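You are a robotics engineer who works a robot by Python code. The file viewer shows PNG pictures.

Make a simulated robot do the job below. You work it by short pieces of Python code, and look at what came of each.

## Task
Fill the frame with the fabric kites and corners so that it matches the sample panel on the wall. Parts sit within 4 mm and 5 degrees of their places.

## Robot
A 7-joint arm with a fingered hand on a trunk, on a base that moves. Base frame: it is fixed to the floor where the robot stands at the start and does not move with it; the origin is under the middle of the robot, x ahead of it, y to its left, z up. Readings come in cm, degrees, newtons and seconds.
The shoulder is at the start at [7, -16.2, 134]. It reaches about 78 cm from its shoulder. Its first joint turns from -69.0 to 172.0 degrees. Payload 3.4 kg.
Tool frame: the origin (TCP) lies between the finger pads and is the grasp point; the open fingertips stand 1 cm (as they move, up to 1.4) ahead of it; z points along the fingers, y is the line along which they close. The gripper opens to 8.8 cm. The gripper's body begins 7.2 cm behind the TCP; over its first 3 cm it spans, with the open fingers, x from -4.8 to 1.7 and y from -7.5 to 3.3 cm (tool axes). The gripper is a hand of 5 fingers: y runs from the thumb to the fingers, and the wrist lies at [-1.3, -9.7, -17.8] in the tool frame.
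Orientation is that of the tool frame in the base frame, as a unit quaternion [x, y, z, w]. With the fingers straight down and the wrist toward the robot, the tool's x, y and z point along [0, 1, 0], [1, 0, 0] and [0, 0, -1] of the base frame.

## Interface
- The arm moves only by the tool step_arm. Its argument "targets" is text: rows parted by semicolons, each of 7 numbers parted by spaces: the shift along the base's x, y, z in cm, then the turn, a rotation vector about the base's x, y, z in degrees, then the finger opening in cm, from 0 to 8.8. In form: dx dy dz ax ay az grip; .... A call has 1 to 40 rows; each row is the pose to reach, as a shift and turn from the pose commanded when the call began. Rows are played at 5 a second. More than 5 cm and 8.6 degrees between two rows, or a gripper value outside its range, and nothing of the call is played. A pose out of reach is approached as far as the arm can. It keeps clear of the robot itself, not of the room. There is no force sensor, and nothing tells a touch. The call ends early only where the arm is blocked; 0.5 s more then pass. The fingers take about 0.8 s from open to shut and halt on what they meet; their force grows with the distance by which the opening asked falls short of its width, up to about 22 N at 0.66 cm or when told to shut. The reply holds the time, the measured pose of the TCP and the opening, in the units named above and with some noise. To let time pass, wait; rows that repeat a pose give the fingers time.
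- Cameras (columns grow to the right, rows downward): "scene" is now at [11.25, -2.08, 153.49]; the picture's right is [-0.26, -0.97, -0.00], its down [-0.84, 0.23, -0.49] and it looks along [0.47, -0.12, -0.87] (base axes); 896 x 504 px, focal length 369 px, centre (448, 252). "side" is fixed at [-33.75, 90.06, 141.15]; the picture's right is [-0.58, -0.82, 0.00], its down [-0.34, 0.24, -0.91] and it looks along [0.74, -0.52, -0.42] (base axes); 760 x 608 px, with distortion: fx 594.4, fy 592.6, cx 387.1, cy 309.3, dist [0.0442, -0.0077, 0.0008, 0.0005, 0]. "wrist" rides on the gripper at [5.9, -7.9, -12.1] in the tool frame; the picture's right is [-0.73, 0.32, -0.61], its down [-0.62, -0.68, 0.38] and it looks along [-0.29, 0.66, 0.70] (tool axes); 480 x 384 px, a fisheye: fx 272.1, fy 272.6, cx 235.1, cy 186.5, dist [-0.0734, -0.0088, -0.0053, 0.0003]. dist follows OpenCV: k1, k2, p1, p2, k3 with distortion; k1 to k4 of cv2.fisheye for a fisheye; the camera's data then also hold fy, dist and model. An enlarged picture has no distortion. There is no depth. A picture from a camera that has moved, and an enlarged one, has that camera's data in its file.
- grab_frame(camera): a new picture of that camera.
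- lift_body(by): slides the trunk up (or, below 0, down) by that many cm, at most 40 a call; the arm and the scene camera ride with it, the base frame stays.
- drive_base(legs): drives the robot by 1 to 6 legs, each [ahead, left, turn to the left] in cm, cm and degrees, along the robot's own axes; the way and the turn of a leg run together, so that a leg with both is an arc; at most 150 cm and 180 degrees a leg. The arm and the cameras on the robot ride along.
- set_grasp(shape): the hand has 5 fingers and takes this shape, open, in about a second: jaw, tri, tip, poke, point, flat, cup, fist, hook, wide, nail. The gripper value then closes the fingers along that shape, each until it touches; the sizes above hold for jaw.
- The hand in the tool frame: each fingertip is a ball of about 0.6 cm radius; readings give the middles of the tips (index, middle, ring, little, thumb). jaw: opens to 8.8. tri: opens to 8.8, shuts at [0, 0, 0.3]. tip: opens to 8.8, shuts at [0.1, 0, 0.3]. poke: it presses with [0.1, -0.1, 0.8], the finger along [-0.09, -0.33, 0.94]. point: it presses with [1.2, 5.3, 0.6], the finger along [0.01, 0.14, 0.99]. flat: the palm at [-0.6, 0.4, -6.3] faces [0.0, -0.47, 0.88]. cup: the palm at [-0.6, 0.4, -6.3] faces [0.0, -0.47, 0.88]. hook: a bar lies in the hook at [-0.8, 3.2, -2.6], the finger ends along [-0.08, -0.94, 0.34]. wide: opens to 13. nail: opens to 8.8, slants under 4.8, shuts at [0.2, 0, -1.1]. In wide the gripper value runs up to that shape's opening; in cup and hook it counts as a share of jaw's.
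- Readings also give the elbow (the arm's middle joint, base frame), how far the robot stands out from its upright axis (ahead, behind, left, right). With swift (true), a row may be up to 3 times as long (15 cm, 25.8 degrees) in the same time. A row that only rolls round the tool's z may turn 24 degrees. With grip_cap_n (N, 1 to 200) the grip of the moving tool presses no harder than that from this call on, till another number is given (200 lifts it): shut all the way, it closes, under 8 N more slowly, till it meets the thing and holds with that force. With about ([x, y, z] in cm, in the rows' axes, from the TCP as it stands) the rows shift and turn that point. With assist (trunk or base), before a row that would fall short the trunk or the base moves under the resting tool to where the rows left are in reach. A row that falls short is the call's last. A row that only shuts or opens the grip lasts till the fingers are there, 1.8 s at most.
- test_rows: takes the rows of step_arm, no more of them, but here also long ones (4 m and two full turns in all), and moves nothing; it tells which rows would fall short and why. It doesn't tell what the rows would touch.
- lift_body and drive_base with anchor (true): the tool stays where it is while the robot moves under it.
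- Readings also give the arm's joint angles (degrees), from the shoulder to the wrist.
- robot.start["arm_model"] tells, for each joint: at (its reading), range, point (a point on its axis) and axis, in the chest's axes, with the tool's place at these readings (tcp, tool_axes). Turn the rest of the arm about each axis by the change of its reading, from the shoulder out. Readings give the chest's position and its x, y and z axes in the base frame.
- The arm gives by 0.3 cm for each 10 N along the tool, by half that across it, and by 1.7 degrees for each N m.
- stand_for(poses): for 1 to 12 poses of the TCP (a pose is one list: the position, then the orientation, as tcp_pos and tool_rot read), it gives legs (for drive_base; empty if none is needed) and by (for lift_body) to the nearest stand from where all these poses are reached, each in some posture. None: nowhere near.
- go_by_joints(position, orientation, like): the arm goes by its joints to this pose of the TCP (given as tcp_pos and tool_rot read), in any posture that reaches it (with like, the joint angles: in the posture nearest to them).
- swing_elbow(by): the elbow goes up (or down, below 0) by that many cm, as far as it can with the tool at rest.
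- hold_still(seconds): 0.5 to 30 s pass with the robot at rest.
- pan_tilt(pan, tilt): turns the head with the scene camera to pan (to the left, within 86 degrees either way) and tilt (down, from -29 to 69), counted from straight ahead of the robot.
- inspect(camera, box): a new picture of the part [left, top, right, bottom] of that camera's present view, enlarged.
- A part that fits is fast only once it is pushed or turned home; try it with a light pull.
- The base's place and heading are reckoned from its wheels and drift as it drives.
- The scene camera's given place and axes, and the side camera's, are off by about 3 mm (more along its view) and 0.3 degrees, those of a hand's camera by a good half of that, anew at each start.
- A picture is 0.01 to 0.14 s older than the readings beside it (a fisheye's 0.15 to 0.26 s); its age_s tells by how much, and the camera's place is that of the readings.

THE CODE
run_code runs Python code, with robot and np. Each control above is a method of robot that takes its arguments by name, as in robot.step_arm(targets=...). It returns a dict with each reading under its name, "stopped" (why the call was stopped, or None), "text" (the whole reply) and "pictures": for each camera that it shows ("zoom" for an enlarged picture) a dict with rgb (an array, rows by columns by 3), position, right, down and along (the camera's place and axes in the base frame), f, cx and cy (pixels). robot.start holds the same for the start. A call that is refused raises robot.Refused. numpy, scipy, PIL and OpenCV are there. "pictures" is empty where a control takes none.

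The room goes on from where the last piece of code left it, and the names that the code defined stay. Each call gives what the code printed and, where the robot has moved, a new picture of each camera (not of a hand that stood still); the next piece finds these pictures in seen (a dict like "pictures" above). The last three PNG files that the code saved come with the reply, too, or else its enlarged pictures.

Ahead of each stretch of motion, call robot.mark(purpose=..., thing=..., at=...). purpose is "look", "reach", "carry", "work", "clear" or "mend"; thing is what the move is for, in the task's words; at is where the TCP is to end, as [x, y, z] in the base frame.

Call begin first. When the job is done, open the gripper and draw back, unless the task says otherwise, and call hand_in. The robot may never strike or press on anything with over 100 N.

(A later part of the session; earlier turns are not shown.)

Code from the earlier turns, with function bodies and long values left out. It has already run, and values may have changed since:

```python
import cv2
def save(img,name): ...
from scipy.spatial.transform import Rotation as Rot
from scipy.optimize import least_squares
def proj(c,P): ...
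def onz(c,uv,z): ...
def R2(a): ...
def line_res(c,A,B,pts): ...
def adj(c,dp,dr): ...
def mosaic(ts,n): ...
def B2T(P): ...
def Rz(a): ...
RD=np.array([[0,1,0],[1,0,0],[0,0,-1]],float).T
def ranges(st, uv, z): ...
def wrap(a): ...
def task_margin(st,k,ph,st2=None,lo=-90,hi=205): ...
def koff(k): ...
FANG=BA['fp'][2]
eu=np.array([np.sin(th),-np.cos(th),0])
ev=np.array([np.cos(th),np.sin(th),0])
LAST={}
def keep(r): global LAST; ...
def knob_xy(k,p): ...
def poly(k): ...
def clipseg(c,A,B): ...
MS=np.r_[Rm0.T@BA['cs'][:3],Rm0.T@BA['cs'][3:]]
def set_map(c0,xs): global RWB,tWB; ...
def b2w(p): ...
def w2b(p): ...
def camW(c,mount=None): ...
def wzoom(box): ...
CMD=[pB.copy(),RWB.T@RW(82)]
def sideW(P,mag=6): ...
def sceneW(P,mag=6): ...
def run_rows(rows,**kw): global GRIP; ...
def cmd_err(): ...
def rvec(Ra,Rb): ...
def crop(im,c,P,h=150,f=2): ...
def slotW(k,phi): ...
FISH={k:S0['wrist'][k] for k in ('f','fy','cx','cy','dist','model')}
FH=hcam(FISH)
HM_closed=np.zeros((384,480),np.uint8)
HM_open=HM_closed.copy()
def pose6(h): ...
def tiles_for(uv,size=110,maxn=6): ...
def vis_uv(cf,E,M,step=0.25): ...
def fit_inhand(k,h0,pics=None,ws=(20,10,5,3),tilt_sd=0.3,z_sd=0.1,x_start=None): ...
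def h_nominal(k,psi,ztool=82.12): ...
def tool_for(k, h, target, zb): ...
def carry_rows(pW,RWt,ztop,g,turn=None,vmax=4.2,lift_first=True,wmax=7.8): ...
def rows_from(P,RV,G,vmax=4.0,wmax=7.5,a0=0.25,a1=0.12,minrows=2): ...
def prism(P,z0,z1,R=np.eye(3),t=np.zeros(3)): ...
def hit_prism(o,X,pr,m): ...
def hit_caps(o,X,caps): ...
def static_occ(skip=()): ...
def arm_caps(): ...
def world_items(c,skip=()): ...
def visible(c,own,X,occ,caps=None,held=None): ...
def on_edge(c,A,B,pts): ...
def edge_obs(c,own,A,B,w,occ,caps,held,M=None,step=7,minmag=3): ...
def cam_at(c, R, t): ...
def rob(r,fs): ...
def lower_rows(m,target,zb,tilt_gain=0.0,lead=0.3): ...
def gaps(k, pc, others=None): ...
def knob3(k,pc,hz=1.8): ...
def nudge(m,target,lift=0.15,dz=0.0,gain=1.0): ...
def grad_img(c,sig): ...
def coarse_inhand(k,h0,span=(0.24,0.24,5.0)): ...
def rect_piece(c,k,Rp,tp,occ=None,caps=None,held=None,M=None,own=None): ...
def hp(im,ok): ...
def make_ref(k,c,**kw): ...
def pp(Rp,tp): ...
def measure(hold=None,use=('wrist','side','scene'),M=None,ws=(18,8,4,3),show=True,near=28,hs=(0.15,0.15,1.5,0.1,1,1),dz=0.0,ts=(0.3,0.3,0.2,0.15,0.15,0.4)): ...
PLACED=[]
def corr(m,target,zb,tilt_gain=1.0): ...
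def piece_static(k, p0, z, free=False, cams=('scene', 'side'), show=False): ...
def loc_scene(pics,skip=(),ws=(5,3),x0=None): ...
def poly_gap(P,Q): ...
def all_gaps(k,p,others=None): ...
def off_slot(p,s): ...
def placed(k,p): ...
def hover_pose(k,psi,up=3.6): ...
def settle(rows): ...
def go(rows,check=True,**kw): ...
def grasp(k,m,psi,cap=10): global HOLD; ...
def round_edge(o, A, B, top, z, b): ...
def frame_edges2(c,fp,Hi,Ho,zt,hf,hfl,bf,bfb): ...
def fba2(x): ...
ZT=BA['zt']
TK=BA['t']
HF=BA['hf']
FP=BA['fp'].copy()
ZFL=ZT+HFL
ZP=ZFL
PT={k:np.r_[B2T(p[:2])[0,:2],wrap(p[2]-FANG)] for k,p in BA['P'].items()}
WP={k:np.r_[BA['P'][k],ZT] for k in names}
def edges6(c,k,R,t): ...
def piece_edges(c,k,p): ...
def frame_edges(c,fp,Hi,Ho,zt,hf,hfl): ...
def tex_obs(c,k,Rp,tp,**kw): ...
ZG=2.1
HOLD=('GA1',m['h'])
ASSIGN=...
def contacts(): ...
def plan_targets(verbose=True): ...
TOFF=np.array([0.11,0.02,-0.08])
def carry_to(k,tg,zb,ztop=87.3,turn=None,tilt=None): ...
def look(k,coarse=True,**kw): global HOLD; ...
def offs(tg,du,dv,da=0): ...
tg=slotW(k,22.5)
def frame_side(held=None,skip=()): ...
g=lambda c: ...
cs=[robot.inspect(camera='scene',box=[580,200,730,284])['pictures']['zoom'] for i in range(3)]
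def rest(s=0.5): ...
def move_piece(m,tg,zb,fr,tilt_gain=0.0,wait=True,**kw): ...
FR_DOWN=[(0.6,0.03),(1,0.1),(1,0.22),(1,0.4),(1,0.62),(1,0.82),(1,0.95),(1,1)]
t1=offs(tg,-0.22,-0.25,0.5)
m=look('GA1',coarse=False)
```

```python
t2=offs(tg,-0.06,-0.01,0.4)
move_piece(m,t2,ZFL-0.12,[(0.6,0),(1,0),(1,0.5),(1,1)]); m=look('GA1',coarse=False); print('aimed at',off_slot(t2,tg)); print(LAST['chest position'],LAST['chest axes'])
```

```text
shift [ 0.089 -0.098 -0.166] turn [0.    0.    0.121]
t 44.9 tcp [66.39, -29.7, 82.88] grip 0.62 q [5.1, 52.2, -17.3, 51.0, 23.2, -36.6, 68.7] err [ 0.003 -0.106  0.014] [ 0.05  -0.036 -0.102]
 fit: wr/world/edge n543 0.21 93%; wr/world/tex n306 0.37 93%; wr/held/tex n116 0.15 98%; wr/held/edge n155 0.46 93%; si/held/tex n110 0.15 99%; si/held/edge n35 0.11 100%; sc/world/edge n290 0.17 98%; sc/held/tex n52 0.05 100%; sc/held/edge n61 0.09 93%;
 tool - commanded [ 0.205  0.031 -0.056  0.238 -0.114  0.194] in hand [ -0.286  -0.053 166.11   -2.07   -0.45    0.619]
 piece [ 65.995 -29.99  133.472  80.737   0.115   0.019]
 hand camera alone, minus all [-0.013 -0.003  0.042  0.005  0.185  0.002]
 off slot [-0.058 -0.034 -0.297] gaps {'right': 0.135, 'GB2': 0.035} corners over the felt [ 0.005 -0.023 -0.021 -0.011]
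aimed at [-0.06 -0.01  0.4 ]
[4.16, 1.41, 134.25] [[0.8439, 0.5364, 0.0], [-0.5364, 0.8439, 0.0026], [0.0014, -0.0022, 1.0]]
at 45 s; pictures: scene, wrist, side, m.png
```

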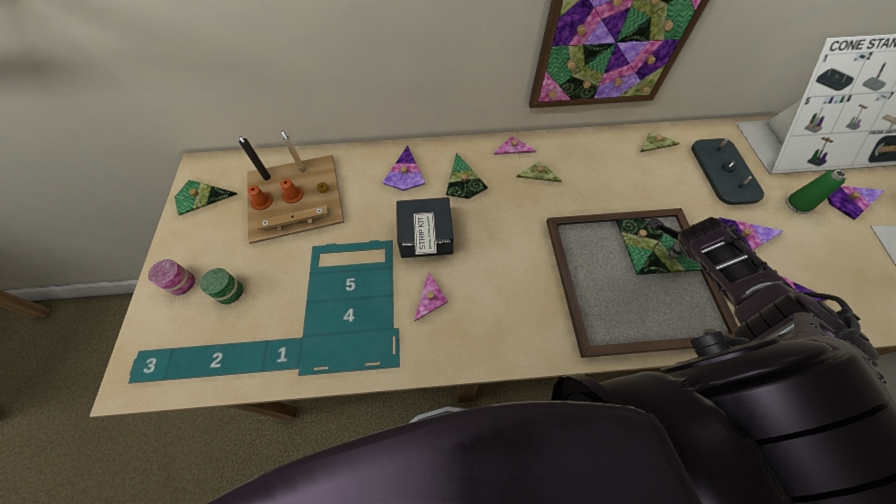

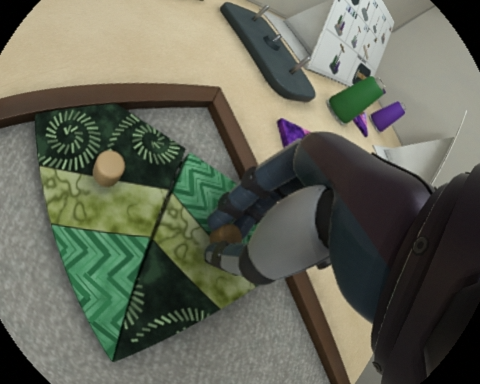

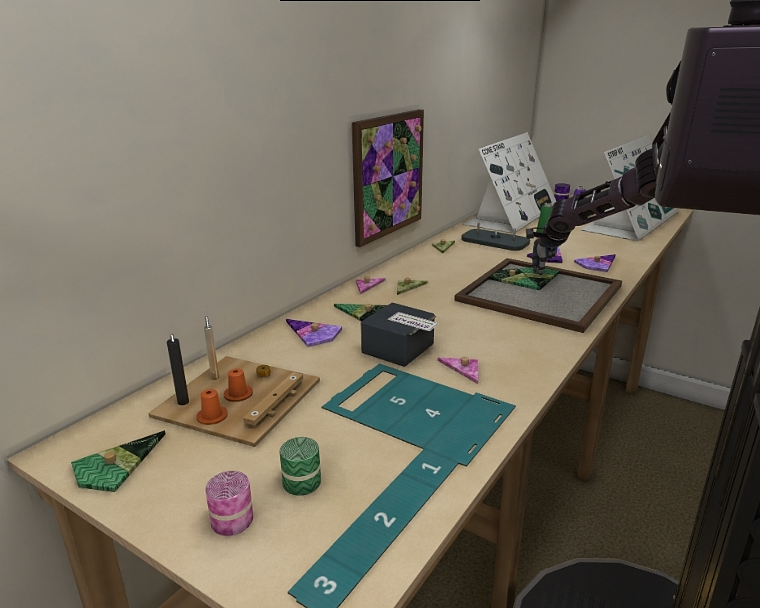

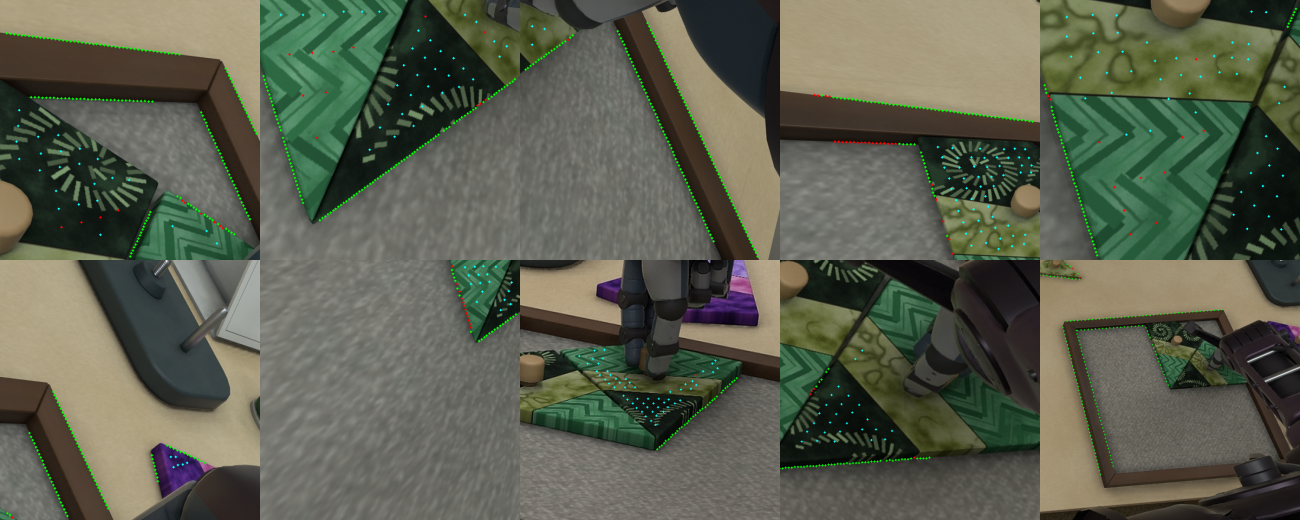

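```python
def release(k,m,thing):
    robot.mark(purpose='clear',thing=thing,at=[float(x) for x in CMD[0]+[0,0,4]])
    run_rows(np.array([[0,0,0,0,0,0,2.8]])); placed(k,m['piece'])
    p=piece_static(k,WP[k],ZP); 
    if p is not None: placed(k,p); print(' after letting go',off_slot(p,slotW(k,ASSIGN[k])),all_gaps(k,p)); return p
def reach(k,psi,thing,ztop=87.0,turn=None,up=3.6):
    pH,RH=hover_pose(k,psi,up)
    robot.mark(purpose='reach',thing=thing,at=[float(x) for x in w2b(pH-[0,0,up])])
    rows=carry_rows(pH-TOFF,RH,ztop,3.2,turn=turn); print(len(rows),'rows')
    if go(settle(rows)): return measure(None,use=('wrist',))
def refresh(ks,free=False):
    for q in ks:
        p=piece_static(q,WP[q],ZP,free=free)
        if p is not None: placed(q,p)
    for q in ks: print(q,off_slot(WP[q],slotW(q,ASSIGN[q])),all_gaps(q,WP[q]))
p=release('GA1',m,'green kite with the black tip')
PSI=122
if abs(off_slot(p,tg)[2])<1.5: m=reach('CP2',PSI,'pink corner',turn=172); refresh(['GB2','GA1'])
```

```text
GA1 [ 65.97  -30.003 133.591  80.746  -0.007  -0.006] n [21, 49] med 0.29
 after letting go [-0.055 -0.062 -0.178] {'right': 0.137, 'GB2': 0.074}
30 rows
t 53.3 tcp [41.62, 18.42, 85.85] grip 3.19 q [53.7, 31.5, -93.9, 73.7, 107.3, -50.2, -86.8] err [0.018 0.043 0.133] [-0.308  0.1    0.003]
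 fit: wr/world/edge n129 0.11 100%; wr/world/tex n28 1.07 43%;
 tool - commanded [ 0.248 -0.601  0.807  0.001 -0.001 -0.094] in hand 
GB2 [ 68.993 -23.191 179.687  80.749  -0.     -0.   ] n [40] med 0.04
GA1 [ 65.952 -29.973 133.323  80.749  -0.002  -0.001] n [77] med 0.05
GB2 [-0.098  0.018  0.918] {'far': 0.036, 'GA1': 0.039}
GA1 [-0.09  -0.068 -0.446] {'right': 0.162, 'GB2': 0.039}
at 53 s; pictures: scene, wrist, side, m.png
```

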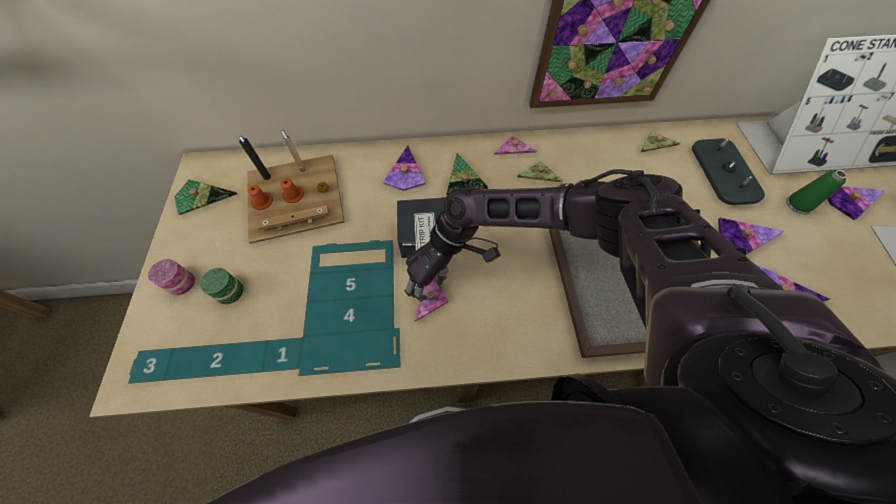

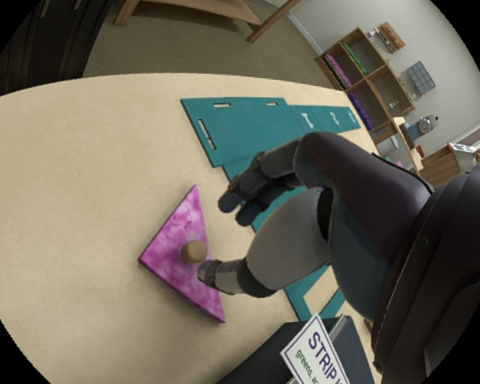

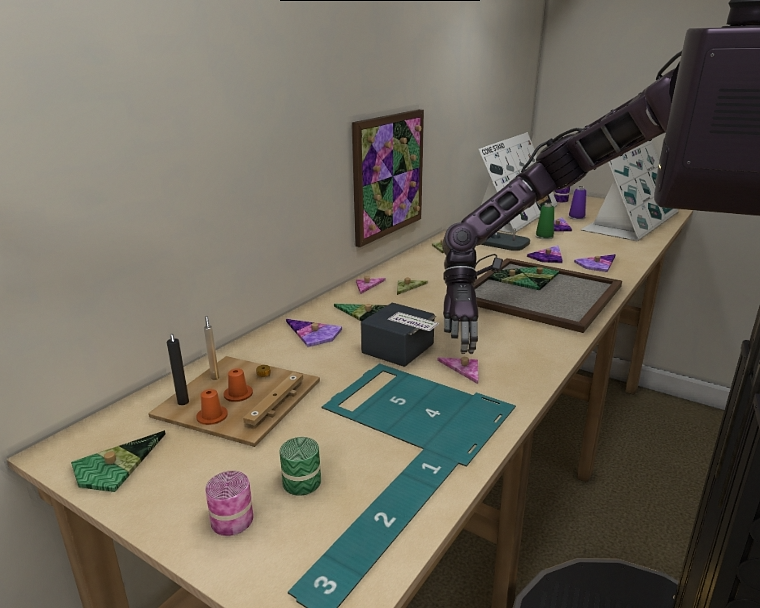

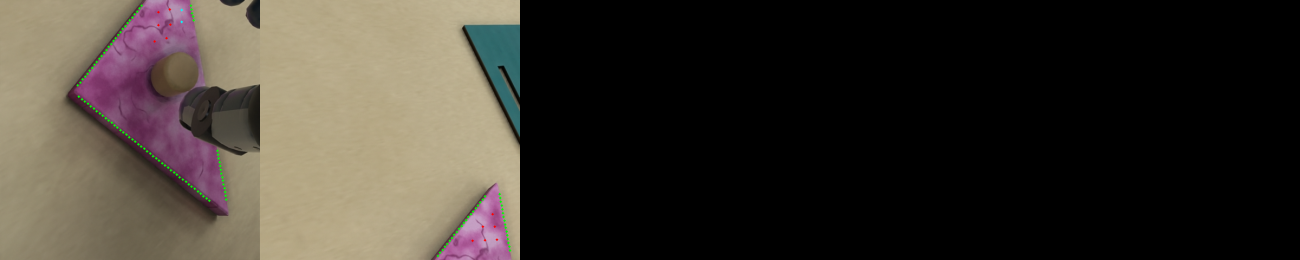

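```python
def measure(hold=None,use=('wrist','side','scene'),M=None,ws=(18,7,4,3),show=True,near=28,hs=(0.15,0.15,1.5,0.1,1,1),dz=0.0,ts=(0.3,0.3,0.2,0.15,0.15,0.4),verbose=True):
    M=(HM_closed if hold else HM_open) if M is None else M
    t0=b2w(CMD[0])+TOFF+[0,0,dz]; R0=RWB@CMD[1]@RD.T
    k,h0=hold if hold else (None,np.zeros(6)); skip=(k,) if hold else ()
    occ=static_occ(skip); caps=arm_caps()
    def un(x):
        R=Rot.from_rotvec(np.radians(x[3:6])).as_matrix()@R0; t=t0+x[:3]; Rp,tp=pose6(h0+x[6:12]); return R,t,R@Rp,t+R@tp
    x=np.zeros(18); R,t,Rp,tp=un(x); cf=cam_at(FISH,R,t)
    held=prism(poly(k),0,TK,Rp,tp) if hold else None
    UV=[np.zeros((0,2))]
    for own,A,B in world_items(cf,skip):
        if own[0]!='F': A=np.r_[A[:2],WP[own][3]+TK+.05]; B=np.r_[B[:2],A[2]]
        X=np.linspace(A,B,int(np.linalg.norm(A-B)/0.3)); X=X[visible(cf,own,X,occ,None,held)&(np.linalg.norm(X-t,axis=1)<near)]
        if len(X):
            uv=proj(cf,X); i=np.round(uv).astype(int); ok=(i[:,0]>=0)&(i[:,0]<480)&(i[:,1]>=0)&(i[:,1]<384); ok&=M[i[:,1].clip(0,383),i[:,0].clip(0,479)]==0; UV.append(uv[ok])
    if hold: UV+=[vis_uv(FH,edges6(FH,k,*pose6(h0)),M,0.1)]
    pics=[('wrist',wzoom(b)) for b in tiles_for(np.vstack(UV),120,7)]
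    if hold and 'side' in use: pics.append(('side',sideW(tp)))
    if hold and 'scene' in use: pics+=[('scene',sceneW(tp)),('scene',sceneW(np.r_[FP[:2],81],2.3))]
    def cams(x):
        R,t,_,_=un(x); return [cam_at(c,R,t) if n=='wrist' else (adj(c,x[12:15],x[15:18]) if n=='scene' else c) for n,c in pics]
    sdv=np.r_[ts,hs,0.15,0.15,0.1,0.08,0.08,0.2]
    def resid(x,obs):
        cs=cams(x); _,_,Rp,tp=un(x); out=[]
        for j,own,A,B,pts,wt in obs:
            if own=='held': A=A@Rp.T+tp; B=None if B is None else Rp@B+tp
            out.append((proj(cs[j],A)-pts).ravel() if B is None else line_res(cs[j],A,B,pts))
        return out
    def solve(x,obs,fs):
        W=np.concatenate([np.full(len(o[4])*(2 if o[3] is None else 1),o[5]) for o in obs])
        return least_squares(lambda y:np.r_[W*rob(np.concatenate(resid(y,obs)),fs),y/sdv*1.0],x,max_nfev=15)
    for it,w in enumerate(ws):
        R,t,Rp,tp=un(x); obs=[]; held=prism(poly(k),0,TK,Rp,tp) if hold else None; sr=int(np.clip(w,4,18))
        for j,((n,_),c) in enumerate(zip(pics,cams(x))):
            wj=w if n=='wrist' else max(2.5,w*0.4); kw=dict(caps=None,M=M) if n=='wrist' else dict(caps=caps,M=None)
            if n!='side':
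                for own,A,B in world_items(c,skip):
                    s=clipseg(c,A,B)
                    if s is None or (n=='wrist' and min(np.linalg.norm(np.linspace(A,B,8)-t,axis=1))>near*1.3): continue
                    if (own in PLACED and A[2]>ZFL+0.4) or (w>10 and own[0]!='F' and n=='wrist'): continue
                    pts=edge_obs(c,own,A,B,wj,occ,held=held,**kw)
                    if len(pts)>2: obs.append((j,own,*s,pts,0.7))
            if n=='wrist':
                for q,p in WP.items():
                    if q in skip or np.linalg.norm(p[:2]-t[:2])>22: continue
                    Rq,tq=Rz(p[2]),np.r_[p[:2],p[3]]; Pw=np.c_[poly(q),np.zeros(len(poly(q)))]@Rq.T+tq
                    if ((Pw-c['position'])@np.array(c['along'])).min()<2: continue
                    uv=proj(c,Pw)
                    if (uv.max(0)<0).any() or (uv.min(0)>480).any(): continue
                    X,U=tex_obs(c,q,Rq,tq,sr=sr,occ=occ,held=held,**kw)
                    if len(X): obs.append((j,q,X@Rq.T+tq,None,U,0.4 if q in PLACED else 0.8))
            if hold and c['f']>(0 if n=='wrist' else 1500):
                X,U=tex_obs(c,k,Rp,tp,sr=sr,occ=occ,own='held',**kw)
                if len(X): obs.append((j,'held',X,None,U,1.5))
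                for A,B in edges6(c,k,Rp,tp):
                    if w>10 or (A[2]>tp[2]+TK/2 and tp[2]<ZFL+0.5): continue
                    pts=edge_obs(c,'held',A,B,wj,occ,held=None,step=6 if n=='wrist' else 4,**kw)
                    if len(pts)>2: obs.append((j,'held',Rp.T@(A-tp),Rp.T@(B-tp),pts,0.5 if n=='wrist' else 1.0))
        if obs: x=solve(x,obs,max(0.6,w/5)).x
    R,t,Rp,tp=un(x); rs=resid(x,obs); stat={}
    for o,e in zip(obs,rs): stat.setdefault((pics[o[0]][0][:2],'held' if o[1]=='held' else 'world','tex' if o[3] is None else 'edge'),[]).append(e)
    print(' fit:',' '.join('%s/%s/%s n%d %.2f %.0f%%;'%(*a,len(np.concatenate(b)),np.median(abs(np.concatenate(b))),100*(abs(np.concatenate(b))<1).mean()) for a,b in stat.items()))
    print(' tool - commanded',x[:6]+np.r_[TOFF+[0,0,dz],0,0,0],'in hand',h0+x[6:12] if hold else '')
    allr=np.concatenate(rs); out=dict(p=t,R=R@RD,x=x,ok=(abs(allr)<1).mean()>0.7 and np.linalg.norm(x[:3])<0.6)
    if hold:
        out.update(h=h0+x[6:12],piece=pp(Rp,tp)); print(' piece',out['piece'])
        if len(use)>1:
            xw=solve(x,[o for o in obs if pics[o[0]][0]=='wrist'],0.75).x; print(' hand camera alone, minus all',pp(*un(xw)[2:])-out['piece'])
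    if show:
        ims=[]
        for j,c in enumerate(cams(x)):
            im=c['rgb'].copy()
            for o,e in zip(obs,rs):
                if o[0]==j:
                    if o[3] is None: e=np.abs(e.reshape(-1,2)).max(1)
                    for q,ee in zip(o[4],e): cv2.circle(im,(int(round(q[0])),int(round(q[1]))),2 if pics[j][0]=='wrist' else 1,((0,255,0) if o[3] is not None else (0,255,255)) if abs(ee)<1 else (255,0,0),-1)
            ims.append(cv2.resize(im,(240,240),interpolation=cv2.INTER_AREA) if pics[j][0]=='wrist' else (cv2.resize(crop(im,c,tp,170,1),(240,240),interpolation=cv2.INTER_AREA) if c['f']>1500 else cv2.resize(im[:,196:700],(240,240),interpolation=cv2.INTER_AREA)))
        save(mosaic(ims,5),'m.png')
    return out
rest(); m=measure(None,use=('wrist',)); print(m['ok'],cmd_err())
```

```text
fit: wr/world/edge n126 0.16 98%; wr/world/tex n56 0.31 98%;
 tool - commanded [ 0.08  -0.104 -0.094  0.038  0.    -0.086] in hand 
True (array([0.028, 0.033, 0.143]), array([-0.308,  0.1  , -0.1  ]))
at 54 s; pictures: scene, wrist, side, m.png
```

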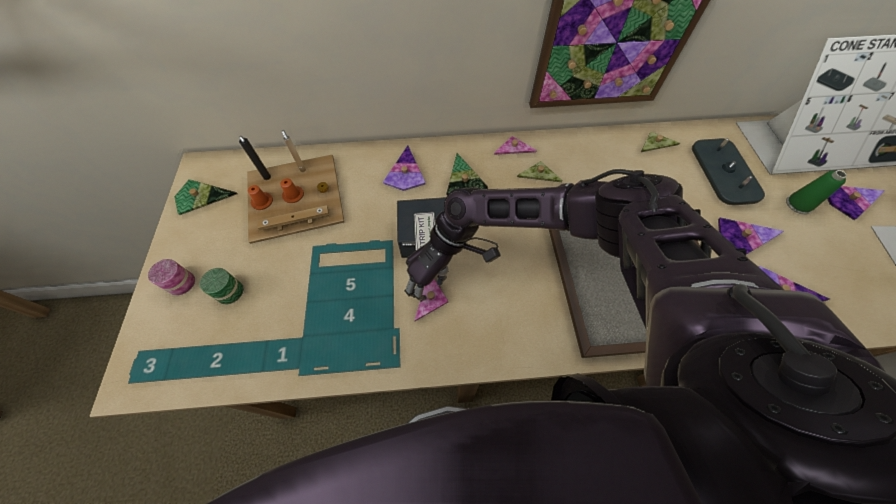

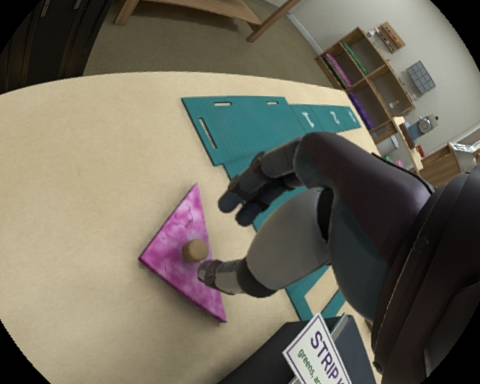

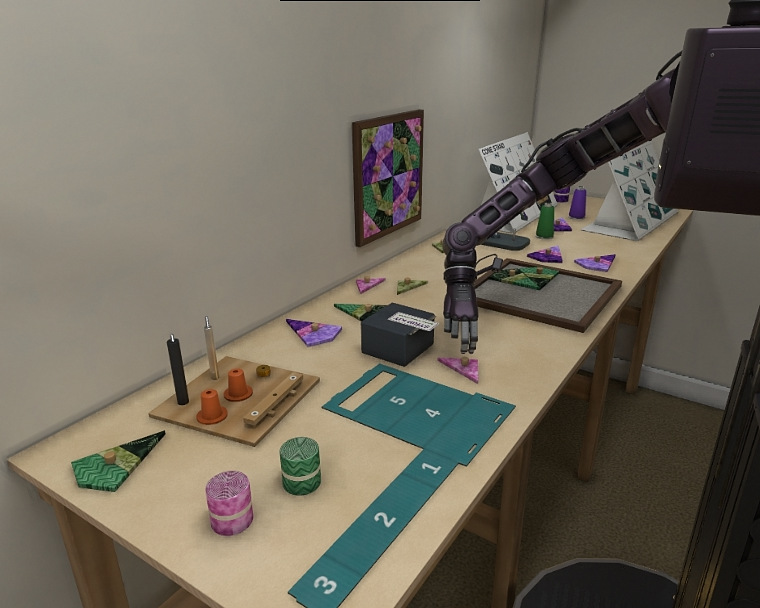

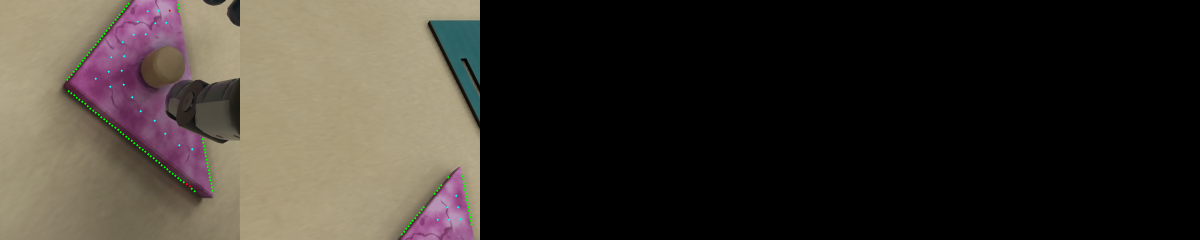

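```python
def grasp(k,m,psi,cap=10):
    global HOLD
    goal,Rg=hover_pose(k,psi,0); d=RWB.T@(goal-m['p']); rv=RWB.T@rvec(Rg,m['R']); print(' shift',d,'turn',rv)
    fr=[(0.5,0.12,3.2),(1,0.36,3.2),(1,0.62,3.1),(1,0.83,3.0),(1,0.96,2.8),(1,1,2.6),(1,1,0)]
    rows=np.array([[a*d[0],a*d[1],b*d[2],*(a*rv),g] for a,b,g in fr])
    r=go(rows,check=False,grip_cap_n=cap); T=np.array(r['fingertips']); print(T[[0,1,4]].ravel())
    a=wrap(WP[k][2]-(FANG+90+psi)); h=np.r_[-R2(a)@koff(k)+[0.05,0.05],a,-ZG,0,0]
    h=coarse_inhand(k,h); mm=measure((k,h),use=('wrist',),hs=(0.15,0.15,1.5,0.1,0.5,0.5)); HOLD=(k,mm['h']); print(' nominal angle',round(a,2))
    mm['ok']=mm['ok'] and 1.7<(T[0,1]+T[1,1])/2-T[4,1]<2.6 and abs(wrap(mm['h'][2]-a))<5 and np.abs(mm['h'][4:]).max()<3
    return mm
k='CP2'; m=grasp(k,m,PSI); tg=slotW(k,225); t1=offs(tg,0.4,0.4)
if m['ok']:
    robot.mark(purpose='carry',thing='pink corner',at=[float(x) for x in w2b([*knob_xy(k,tg),ZFL+ZG])])
    rows=carry_to(k,t1,ZT+HF+0.5); print(len(rows))
    if go(rows[:-1]): rest(); m=look(k)
```

```text
shift [ 0.028  0.124 -3.586] turn [-0.038 -0.001  0.086]
t 56.5 tcp [41.69, 18.49, 82.21] grip 1.15 q [49.4, 27.2, -91.8, 63.8, 108.6, -50.5, -94.0] err [ 0.061 -0.011  0.079] [-0.271  0.1   -0.186]
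[ 0.79  0.98  0.32 -0.61  0.88  0.31  0.07 -1.18  0.27]
 fit: wr/held/tex n24 0.38 100%; wr/held/edge n133 0.20 99%;
 tool - commanded [ 0.11  0.02 -0.08 -0.   -0.   -0.  ] in hand [ -0.016  -0.111 130.19   -2.164  -0.08    0.023]
 piece [ 42.166  18.41  -86.455  79.887   0.013  -0.067]
 nominal angle 129.49
24
t 62.3 tcp [44.99, -16.51, 84.39] grip 1.01 q [-45.6, 61.3, -8.4, 105.6, -9.3, -22.3, 74.7] err [ 0.027 -0.098 -0.005] [ 0.195 -0.12   0.159]
 fit: wr/world/edge n854 0.12 87%; wr/held/tex n52 0.26 96%; wr/held/edge n275 0.29 100%; si/held/tex n20 0.36 100%; si/held/edge n91 0.62 87%; sc/world/edge n454 0.15 91%; sc/held/tex n18 0.09 100%; sc/held/edge n75 0.20 100%;
 tool - commanded [ 0.145 -0.092 -0.115  0.141 -0.103  0.213] in hand [  0.055   0.096 132.854  -2.176   3.599   1.911]
 piece [ 44.959 -16.622 159.194  82.105   2.52    3.206]
 hand camera alone, minus all [-0.01   0.     0.089  0.045  0.174 -0.094]
 off slot [0.301 0.451 2.925] gaps {'left': 0.117, 'near': 0.405} corners over the felt [1.616 1.105 1.348]
at 63 s; pictures: scene, wrist, side, m.png
```

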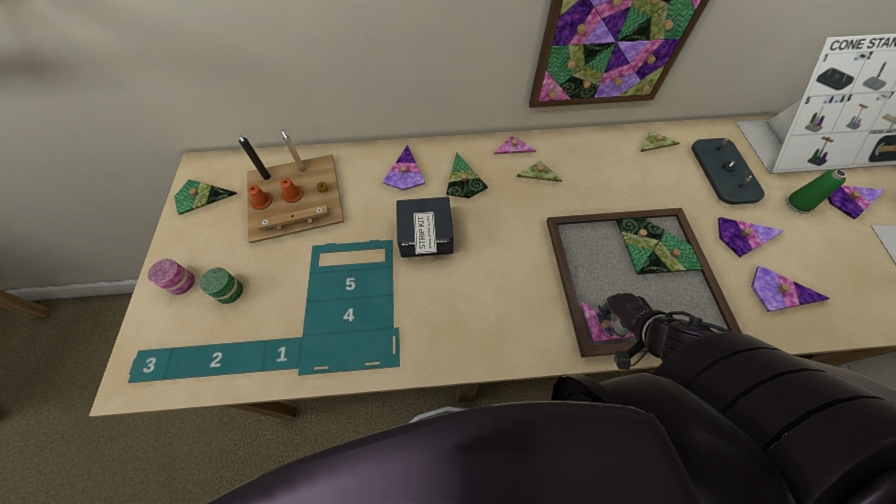

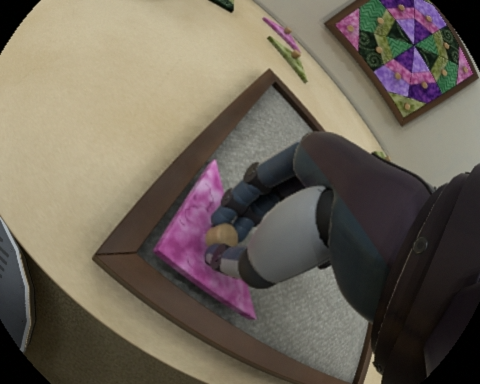

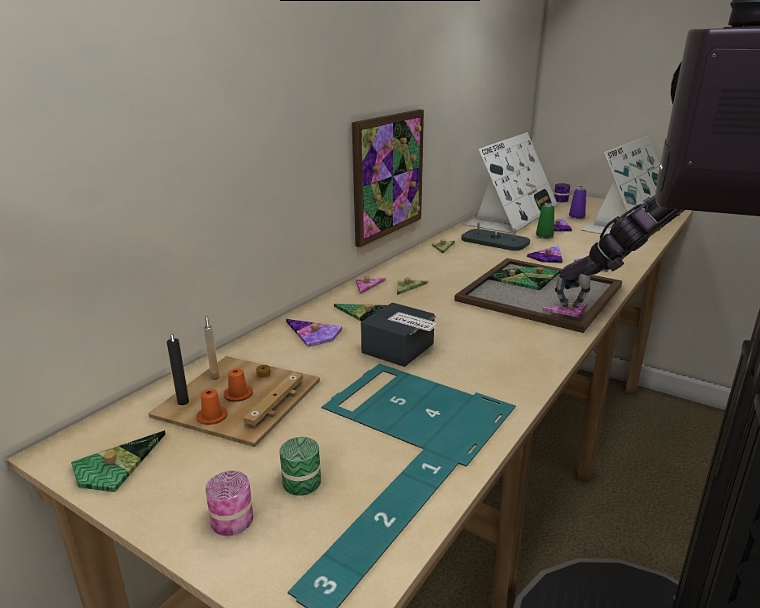

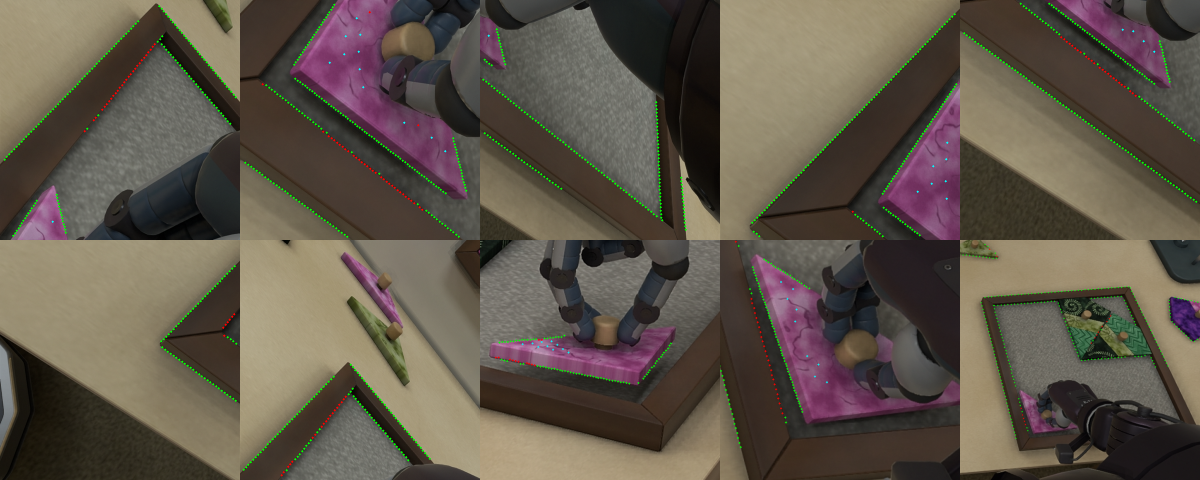

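```python
move_piece(m,t1,ZFL+0.25,FR_DOWN,1.0); m=look(k,coarse=False); print('aimed at',off_slot(t1,tg),LAST['fingertips'])
```

```text
shift [-0.137 -0.013 -1.108] turn [-2.474 -3.242 -2.925]
t 64.7 tcp [44.9, -16.41, 83.31] grip 0.79 q [-43.6, 56.1, -9.4, 105.7, -15.7, -28.1, 75.4] err [0.074 0.015 0.023] [-0.041 -0.196 -0.121]
 fit: wr/world/edge n907 0.18 84%; wr/held/edge n202 0.12 100%; wr/held/tex n70 0.20 94%; si/held/tex n28 0.57 100%; si/held/edge n14 0.75 79%; sc/world/edge n437 0.14 93%;
 tool - commanded [ 0.004  0.162  0.043 -0.046 -0.063 -0.003] in hand [  0.069   0.06  129.694  -2.2     2.384   1.236]
 piece [ 44.832 -16.513 152.848  81.134  -0.942  -1.129]
 hand camera alone, minus all [-0.006  0.002  0.     0.066  0.102  0.138]
 off slot [ 0.154  0.373 -3.421] gaps {'left': 0.085, 'near': 0.143} corners over the felt [0.29  0.466 0.401]
aimed at [0.4 0.4 0. ] [[0.68, 0.93, 0.27], [-0.65, 0.87, 0.35], [-2.06, -0.41, -5.5], [-3.07, -0.48, -5.98], [0.09, -1.19, 0.27]]
at 65 s; pictures: scene, wrist, side, m.png
```

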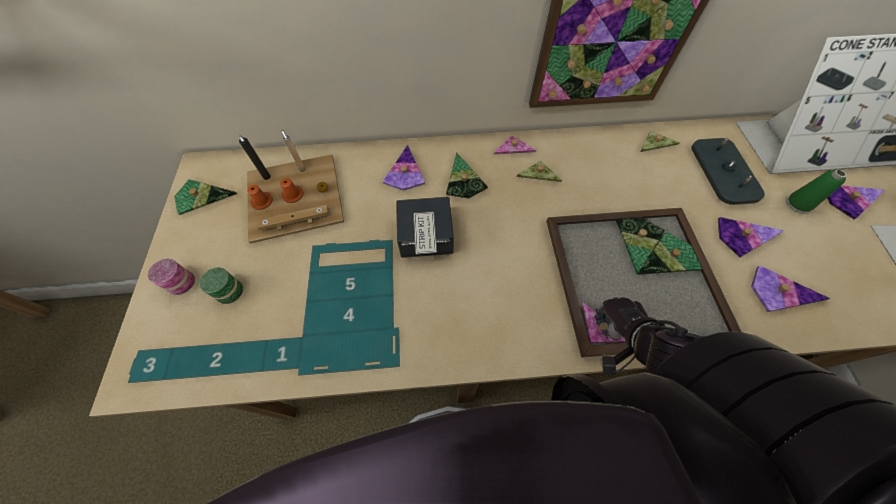

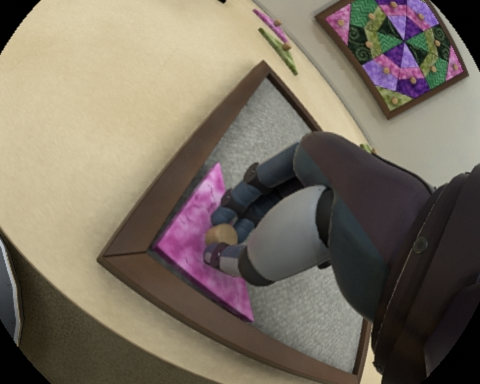

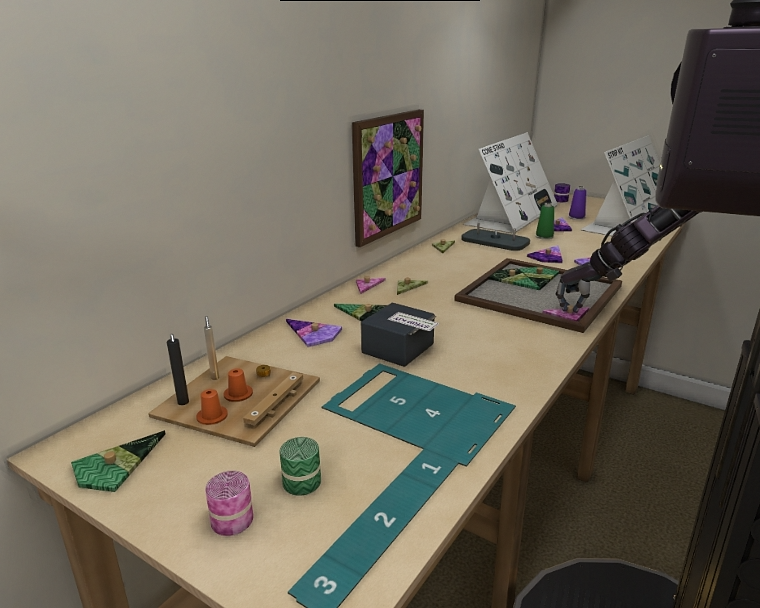

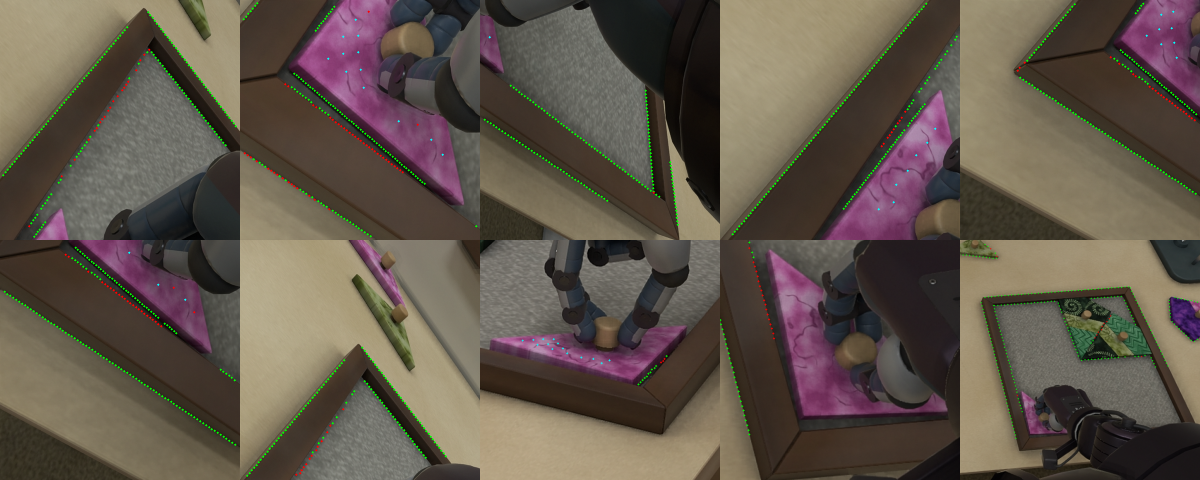

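```python
t2=offs(tg,-0.12,-0.12,0)
move_piece(m,t2,ZFL-0.1,[(0.35,0.1),(0.7,0.25),(0.95,0.4),(1,0.6),(1,0.85),(1,1)],1.0); m=look(k,coarse=False); print('aimed at',off_slot(t2,tg),LAST['fingertips'])
```

```text
shift [-0.516  0.025 -0.483] turn [0.925 1.143 3.421]
t 66.7 tcp [44.43, -16.4, 82.92] grip 0.92 q [-43.7, 57.4, -10.2, 104.0, -15.4, -23.4, 74.9] err [ 0.119 -0.     0.116] [-0.057 -0.137  0.019]
 fit: wr/world/edge n660 0.15 95%; wr/held/tex n54 0.15 100%; sc/world/edge n417 0.17 97%; sc/held/tex n14 0.30 79%;
 tool - commanded [0.11  0.038 0.233 0.145 0.11  0.135] in hand [  0.076   0.052 129.35   -2.147   2.357   1.511]
 piece [ 44.381 -16.557 156.054  80.892   0.075   0.383]
 hand camera alone, minus all [ 0.023  0.003 -0.038 -0.061 -0.132 -0.159]
 off slot [ 0.031 -0.064 -0.216] gaps {'left': 0.108, 'near': 0.003} corners over the felt [0.169 0.139 0.122]
aimed at [-0.12 -0.12  0.  ] [[0.68, 0.93, 0.27], [-0.65, 0.87, 0.35], [-2.06, -0.41, -5.5], [-3.07, -0.48, -5.98], [0.11, -1.24, 0.21]]
at 67 s; pictures: scene, wrist, side, m.png
```

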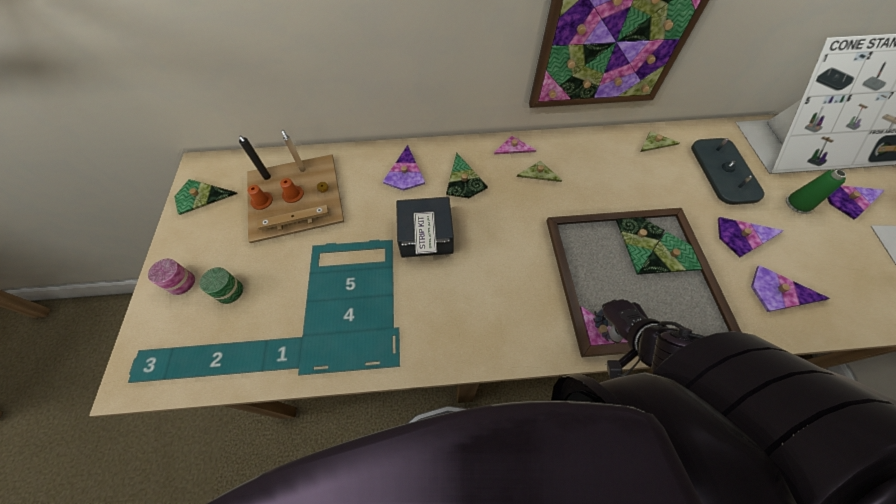

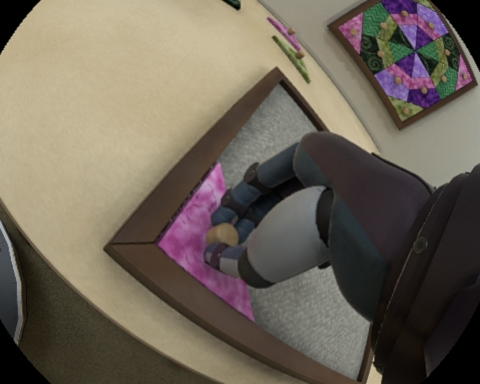

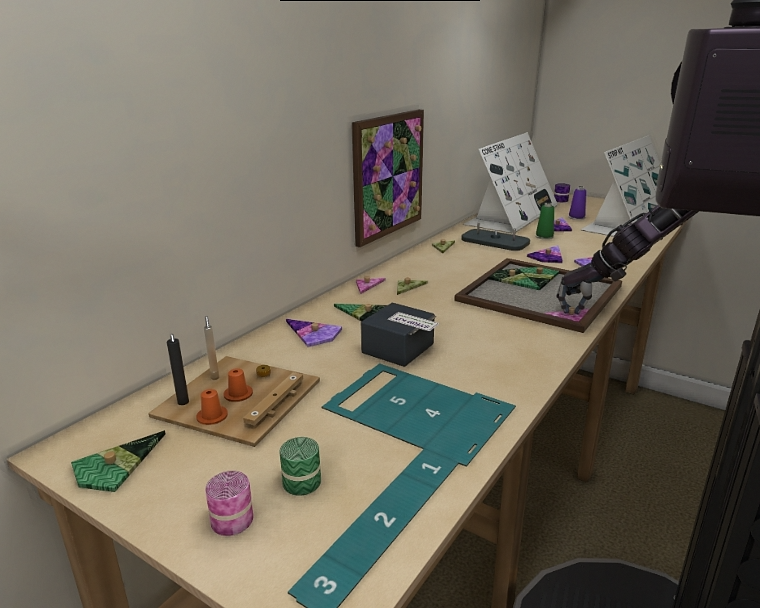

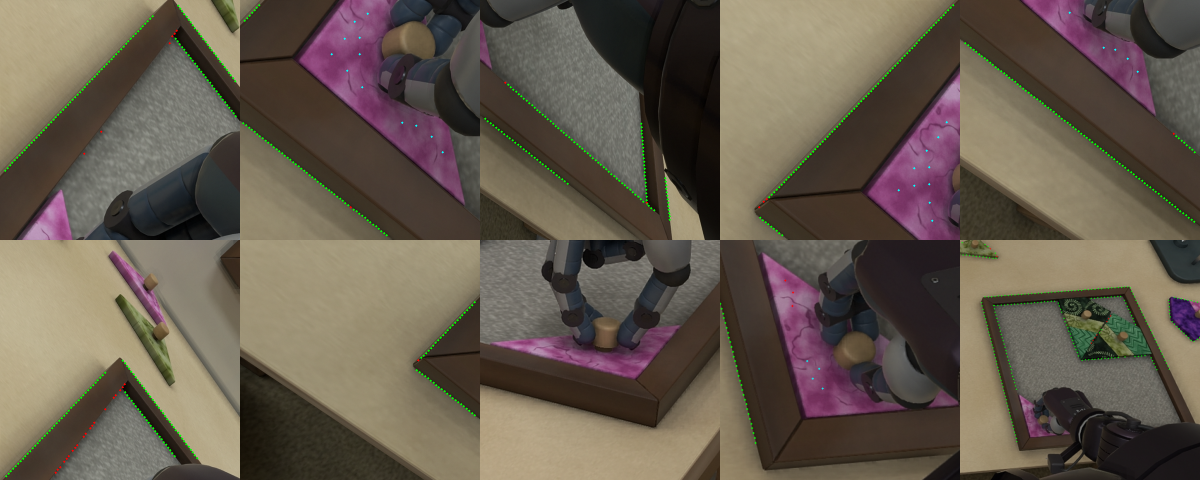

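```python
d=RWB.T@(-0.1*eu+0.03*ev+np.array([0,0,-0.16]))
go(np.array([[*(d*[1,1,0.5]),0,0,0,0],[*d,0,0,0,0]]),check=False); rest(); m=look(k,coarse=False)
if abs(m['piece'][3]-ZFL)<0.12: p=release(k,m,'pink corner')
```

```text
t 67.7 tcp [44.32, -16.37, 82.87] grip 0.97 q [-43.3, 57.2, -10.5, 103.8, -15.4, -23.5, 74.7] err [ 0.019 -0.074  0.226] [-0.019 -0.294  0.022]
 fit: wr/world/edge n648 0.15 97%; wr/held/tex n52 0.14 96%; sc/world/edge n413 0.15 98%; sc/held/tex n10 0.92 50%;
 tool - commanded [0.123 0.021 0.295 0.085 0.023 0.072] in hand [  0.04    0.009 129.411  -2.07    2.463   1.648]
 piece [ 44.372 -16.524 156.049  80.872   0.049   0.466]
 hand camera alone, minus all [ 0.018 -0.001 -0.045 -0.033 -0.097 -0.151]
 off slot [-0.003 -0.059 -0.22 ] gaps {'left': 0.074, 'near': 0.007} corners over the felt [0.153 0.123 0.094]
at 68 s; pictures: scene, wrist, side, m.png
```

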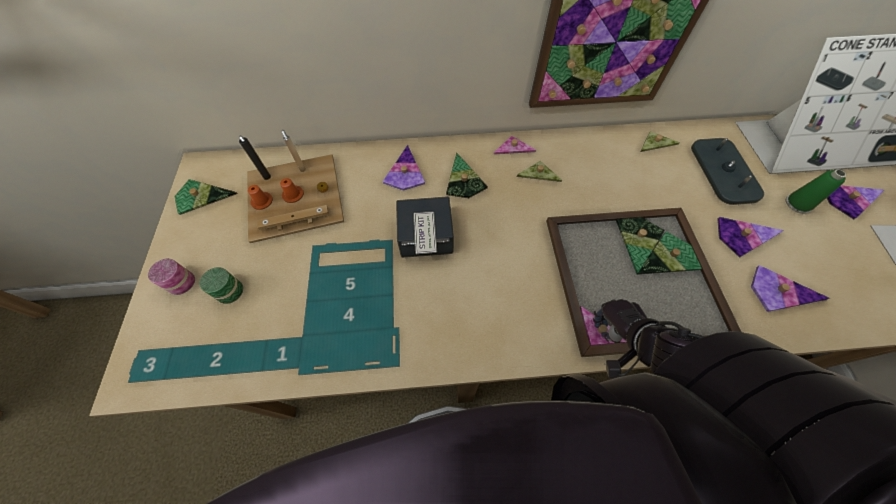

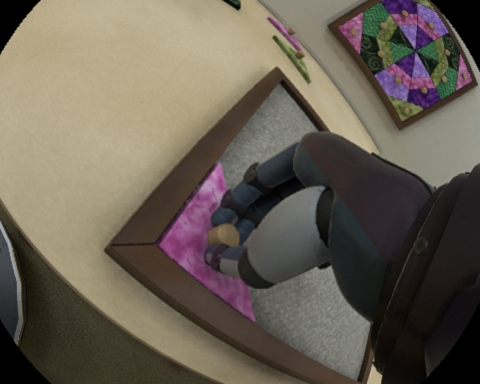

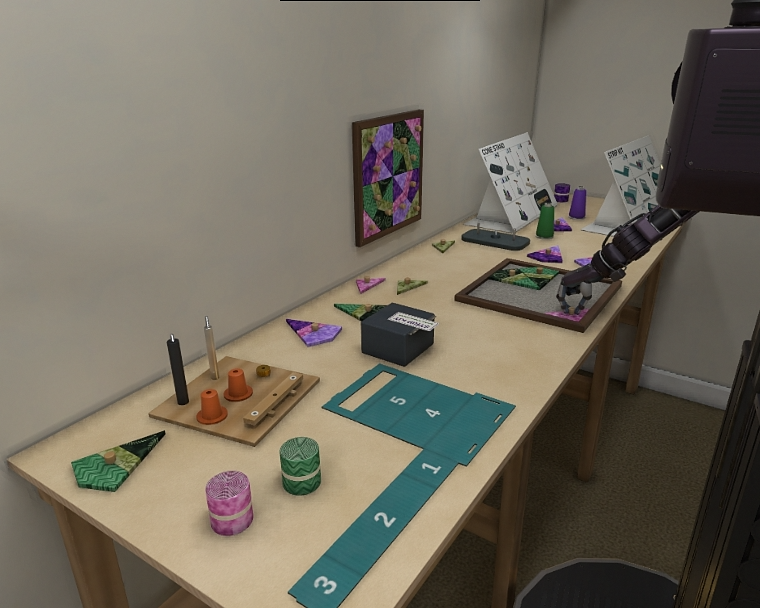

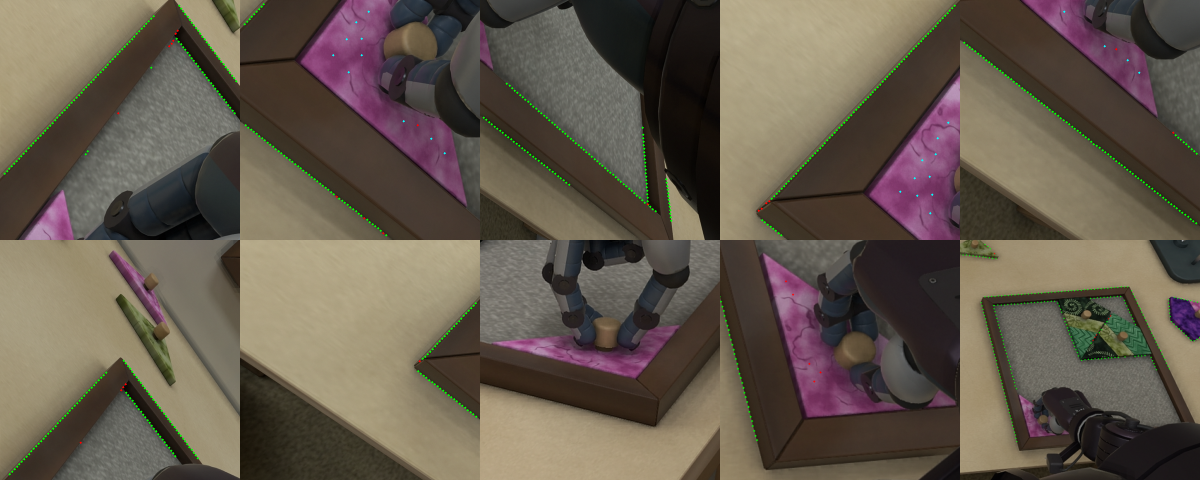

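```python
p=release(k,m,'pink corner')
# choose the left stand
res=[]
for u in (-34,-31,-28,-25):
  for v in (14,17,20):
    for h in (5,15,25):
      for zs in (116,120,124):
        st=(u,v,h,zs); ms=[task_margin(st,*t) for t in (('GA2',202.5),('GB1',247.5))]
        a=np.minimum(ranges(st,PT['PB1'],82),ranges(st,PT['PB1'],90)).max()
        res.append((min([x[0] for x in ms]+[a]),st,ms,round(a)))
res.sort(key=lambda x:-x[0])
for r_ in res[:12]: print(r_)
c=camW(seen['scene'],MS); print('left foot',B2T(onz(c,[(297,411),(292,417),(470,402),(478,398)],0)),B2T(onz(c,[(90,416),(182,153)],80)))
z_=robot.inspect(camera='scene',box=[0,270,520,504])
```

```text
CP2 [ 44.397 -16.601 156.42   80.748  -0.     -0.001] n [5, 11] med 0.2
 after letting go [ 0.079 -0.064  0.151] {'left': 0.152, 'near': 0.016}
(np.float64(1.0), (-31, 20, 25, 116), [(np.float64(1.0), np.float64(-25.0), -3), (np.float64(36.7), np.float64(-60.0), -89)], 44)
(np.float64(-3.0), (-28, 20, 25, 116), [(np.float64(-3.0), np.float64(-10.0), 12), (np.float64(32.9), np.float64(-50.0), -79)], 44)
(np.float64(-6.7), (-25, 20, 25, 116), [(np.float64(-6.7), np.float64(5.0), 27), (np.float64(29.5), np.float64(-50.0), -79)], 43)
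(np.float64(-18.8), (-34, 20, 25, 116), [(np.float64(-18.8), np.float64(-40.0), -18), (np.float64(26.6), np.float64(-60.0), -89)], 41)
(np.float64(-50.0), (-34, 14, 5, 116), [(np.float64(-50.0), np.float64(-90.0), -68), (np.float64(30.5), np.float64(-30.0), -59)], 37)
(np.float64(-50.0), (-34, 14, 5, 120), [(np.float64(-50.0), np.float64(-90.0), -68), (np.float64(21.9), np.float64(-35.0), -64)], 30)
(np.float64(-50.0), (-34, 14, 5, 124), [(np.float64(-50.0), np.float64(-90.0), -68), (np.float64(5.2), np.float64(-35.0), -64)], 18)
(np.float64(-50.0), (-34, 14, 15, 116), [(np.float64(-50.0), np.float64(-90.0), -68), (np.float64(31.2), np.float64(-55.0), -84)], 41)
(np.float64(-50.0), (-34, 14, 15, 120), [(np.float64(-50.0), np.float64(-90.0), -68), (np.float64(23.8), np.float64(-55.0), -84)], 39)
(np.float64(-50.0), (-34, 14, 15, 124), [(np.float64(-50.0), np.float64(-90.0), -68), (np.float64(9.7), np.float64(-55.0), -84)], 31)
(np.float64(-50.0), (-34, 14, 25, 116), [(np.float64(-50.0), np.float64(-90.0), -68), (np.float64(21.4), np.float64(-60.0), -89)], 42)
(np.float64(-50.0), (-34, 14, 25, 120), [(np.float64(-50.0), np.float64(-90.0), -68), (np.float64(9.5), np.float64(-60.0), -89)], 43)
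left foot [[-57.704  36.42    0.   ]
 [-59.367  34.434   0.   ]
 [  9.037  34.056   0.   ]
 [ 12.311  35.244   0.   ]] [[-65.593  27.961  80.   ]
 [-66.241  93.457  80.   ]]
at 70 s; pictures: scene, wrist, side, 496_zoom.png, 497_zoom.png, 498_zoom.png
```

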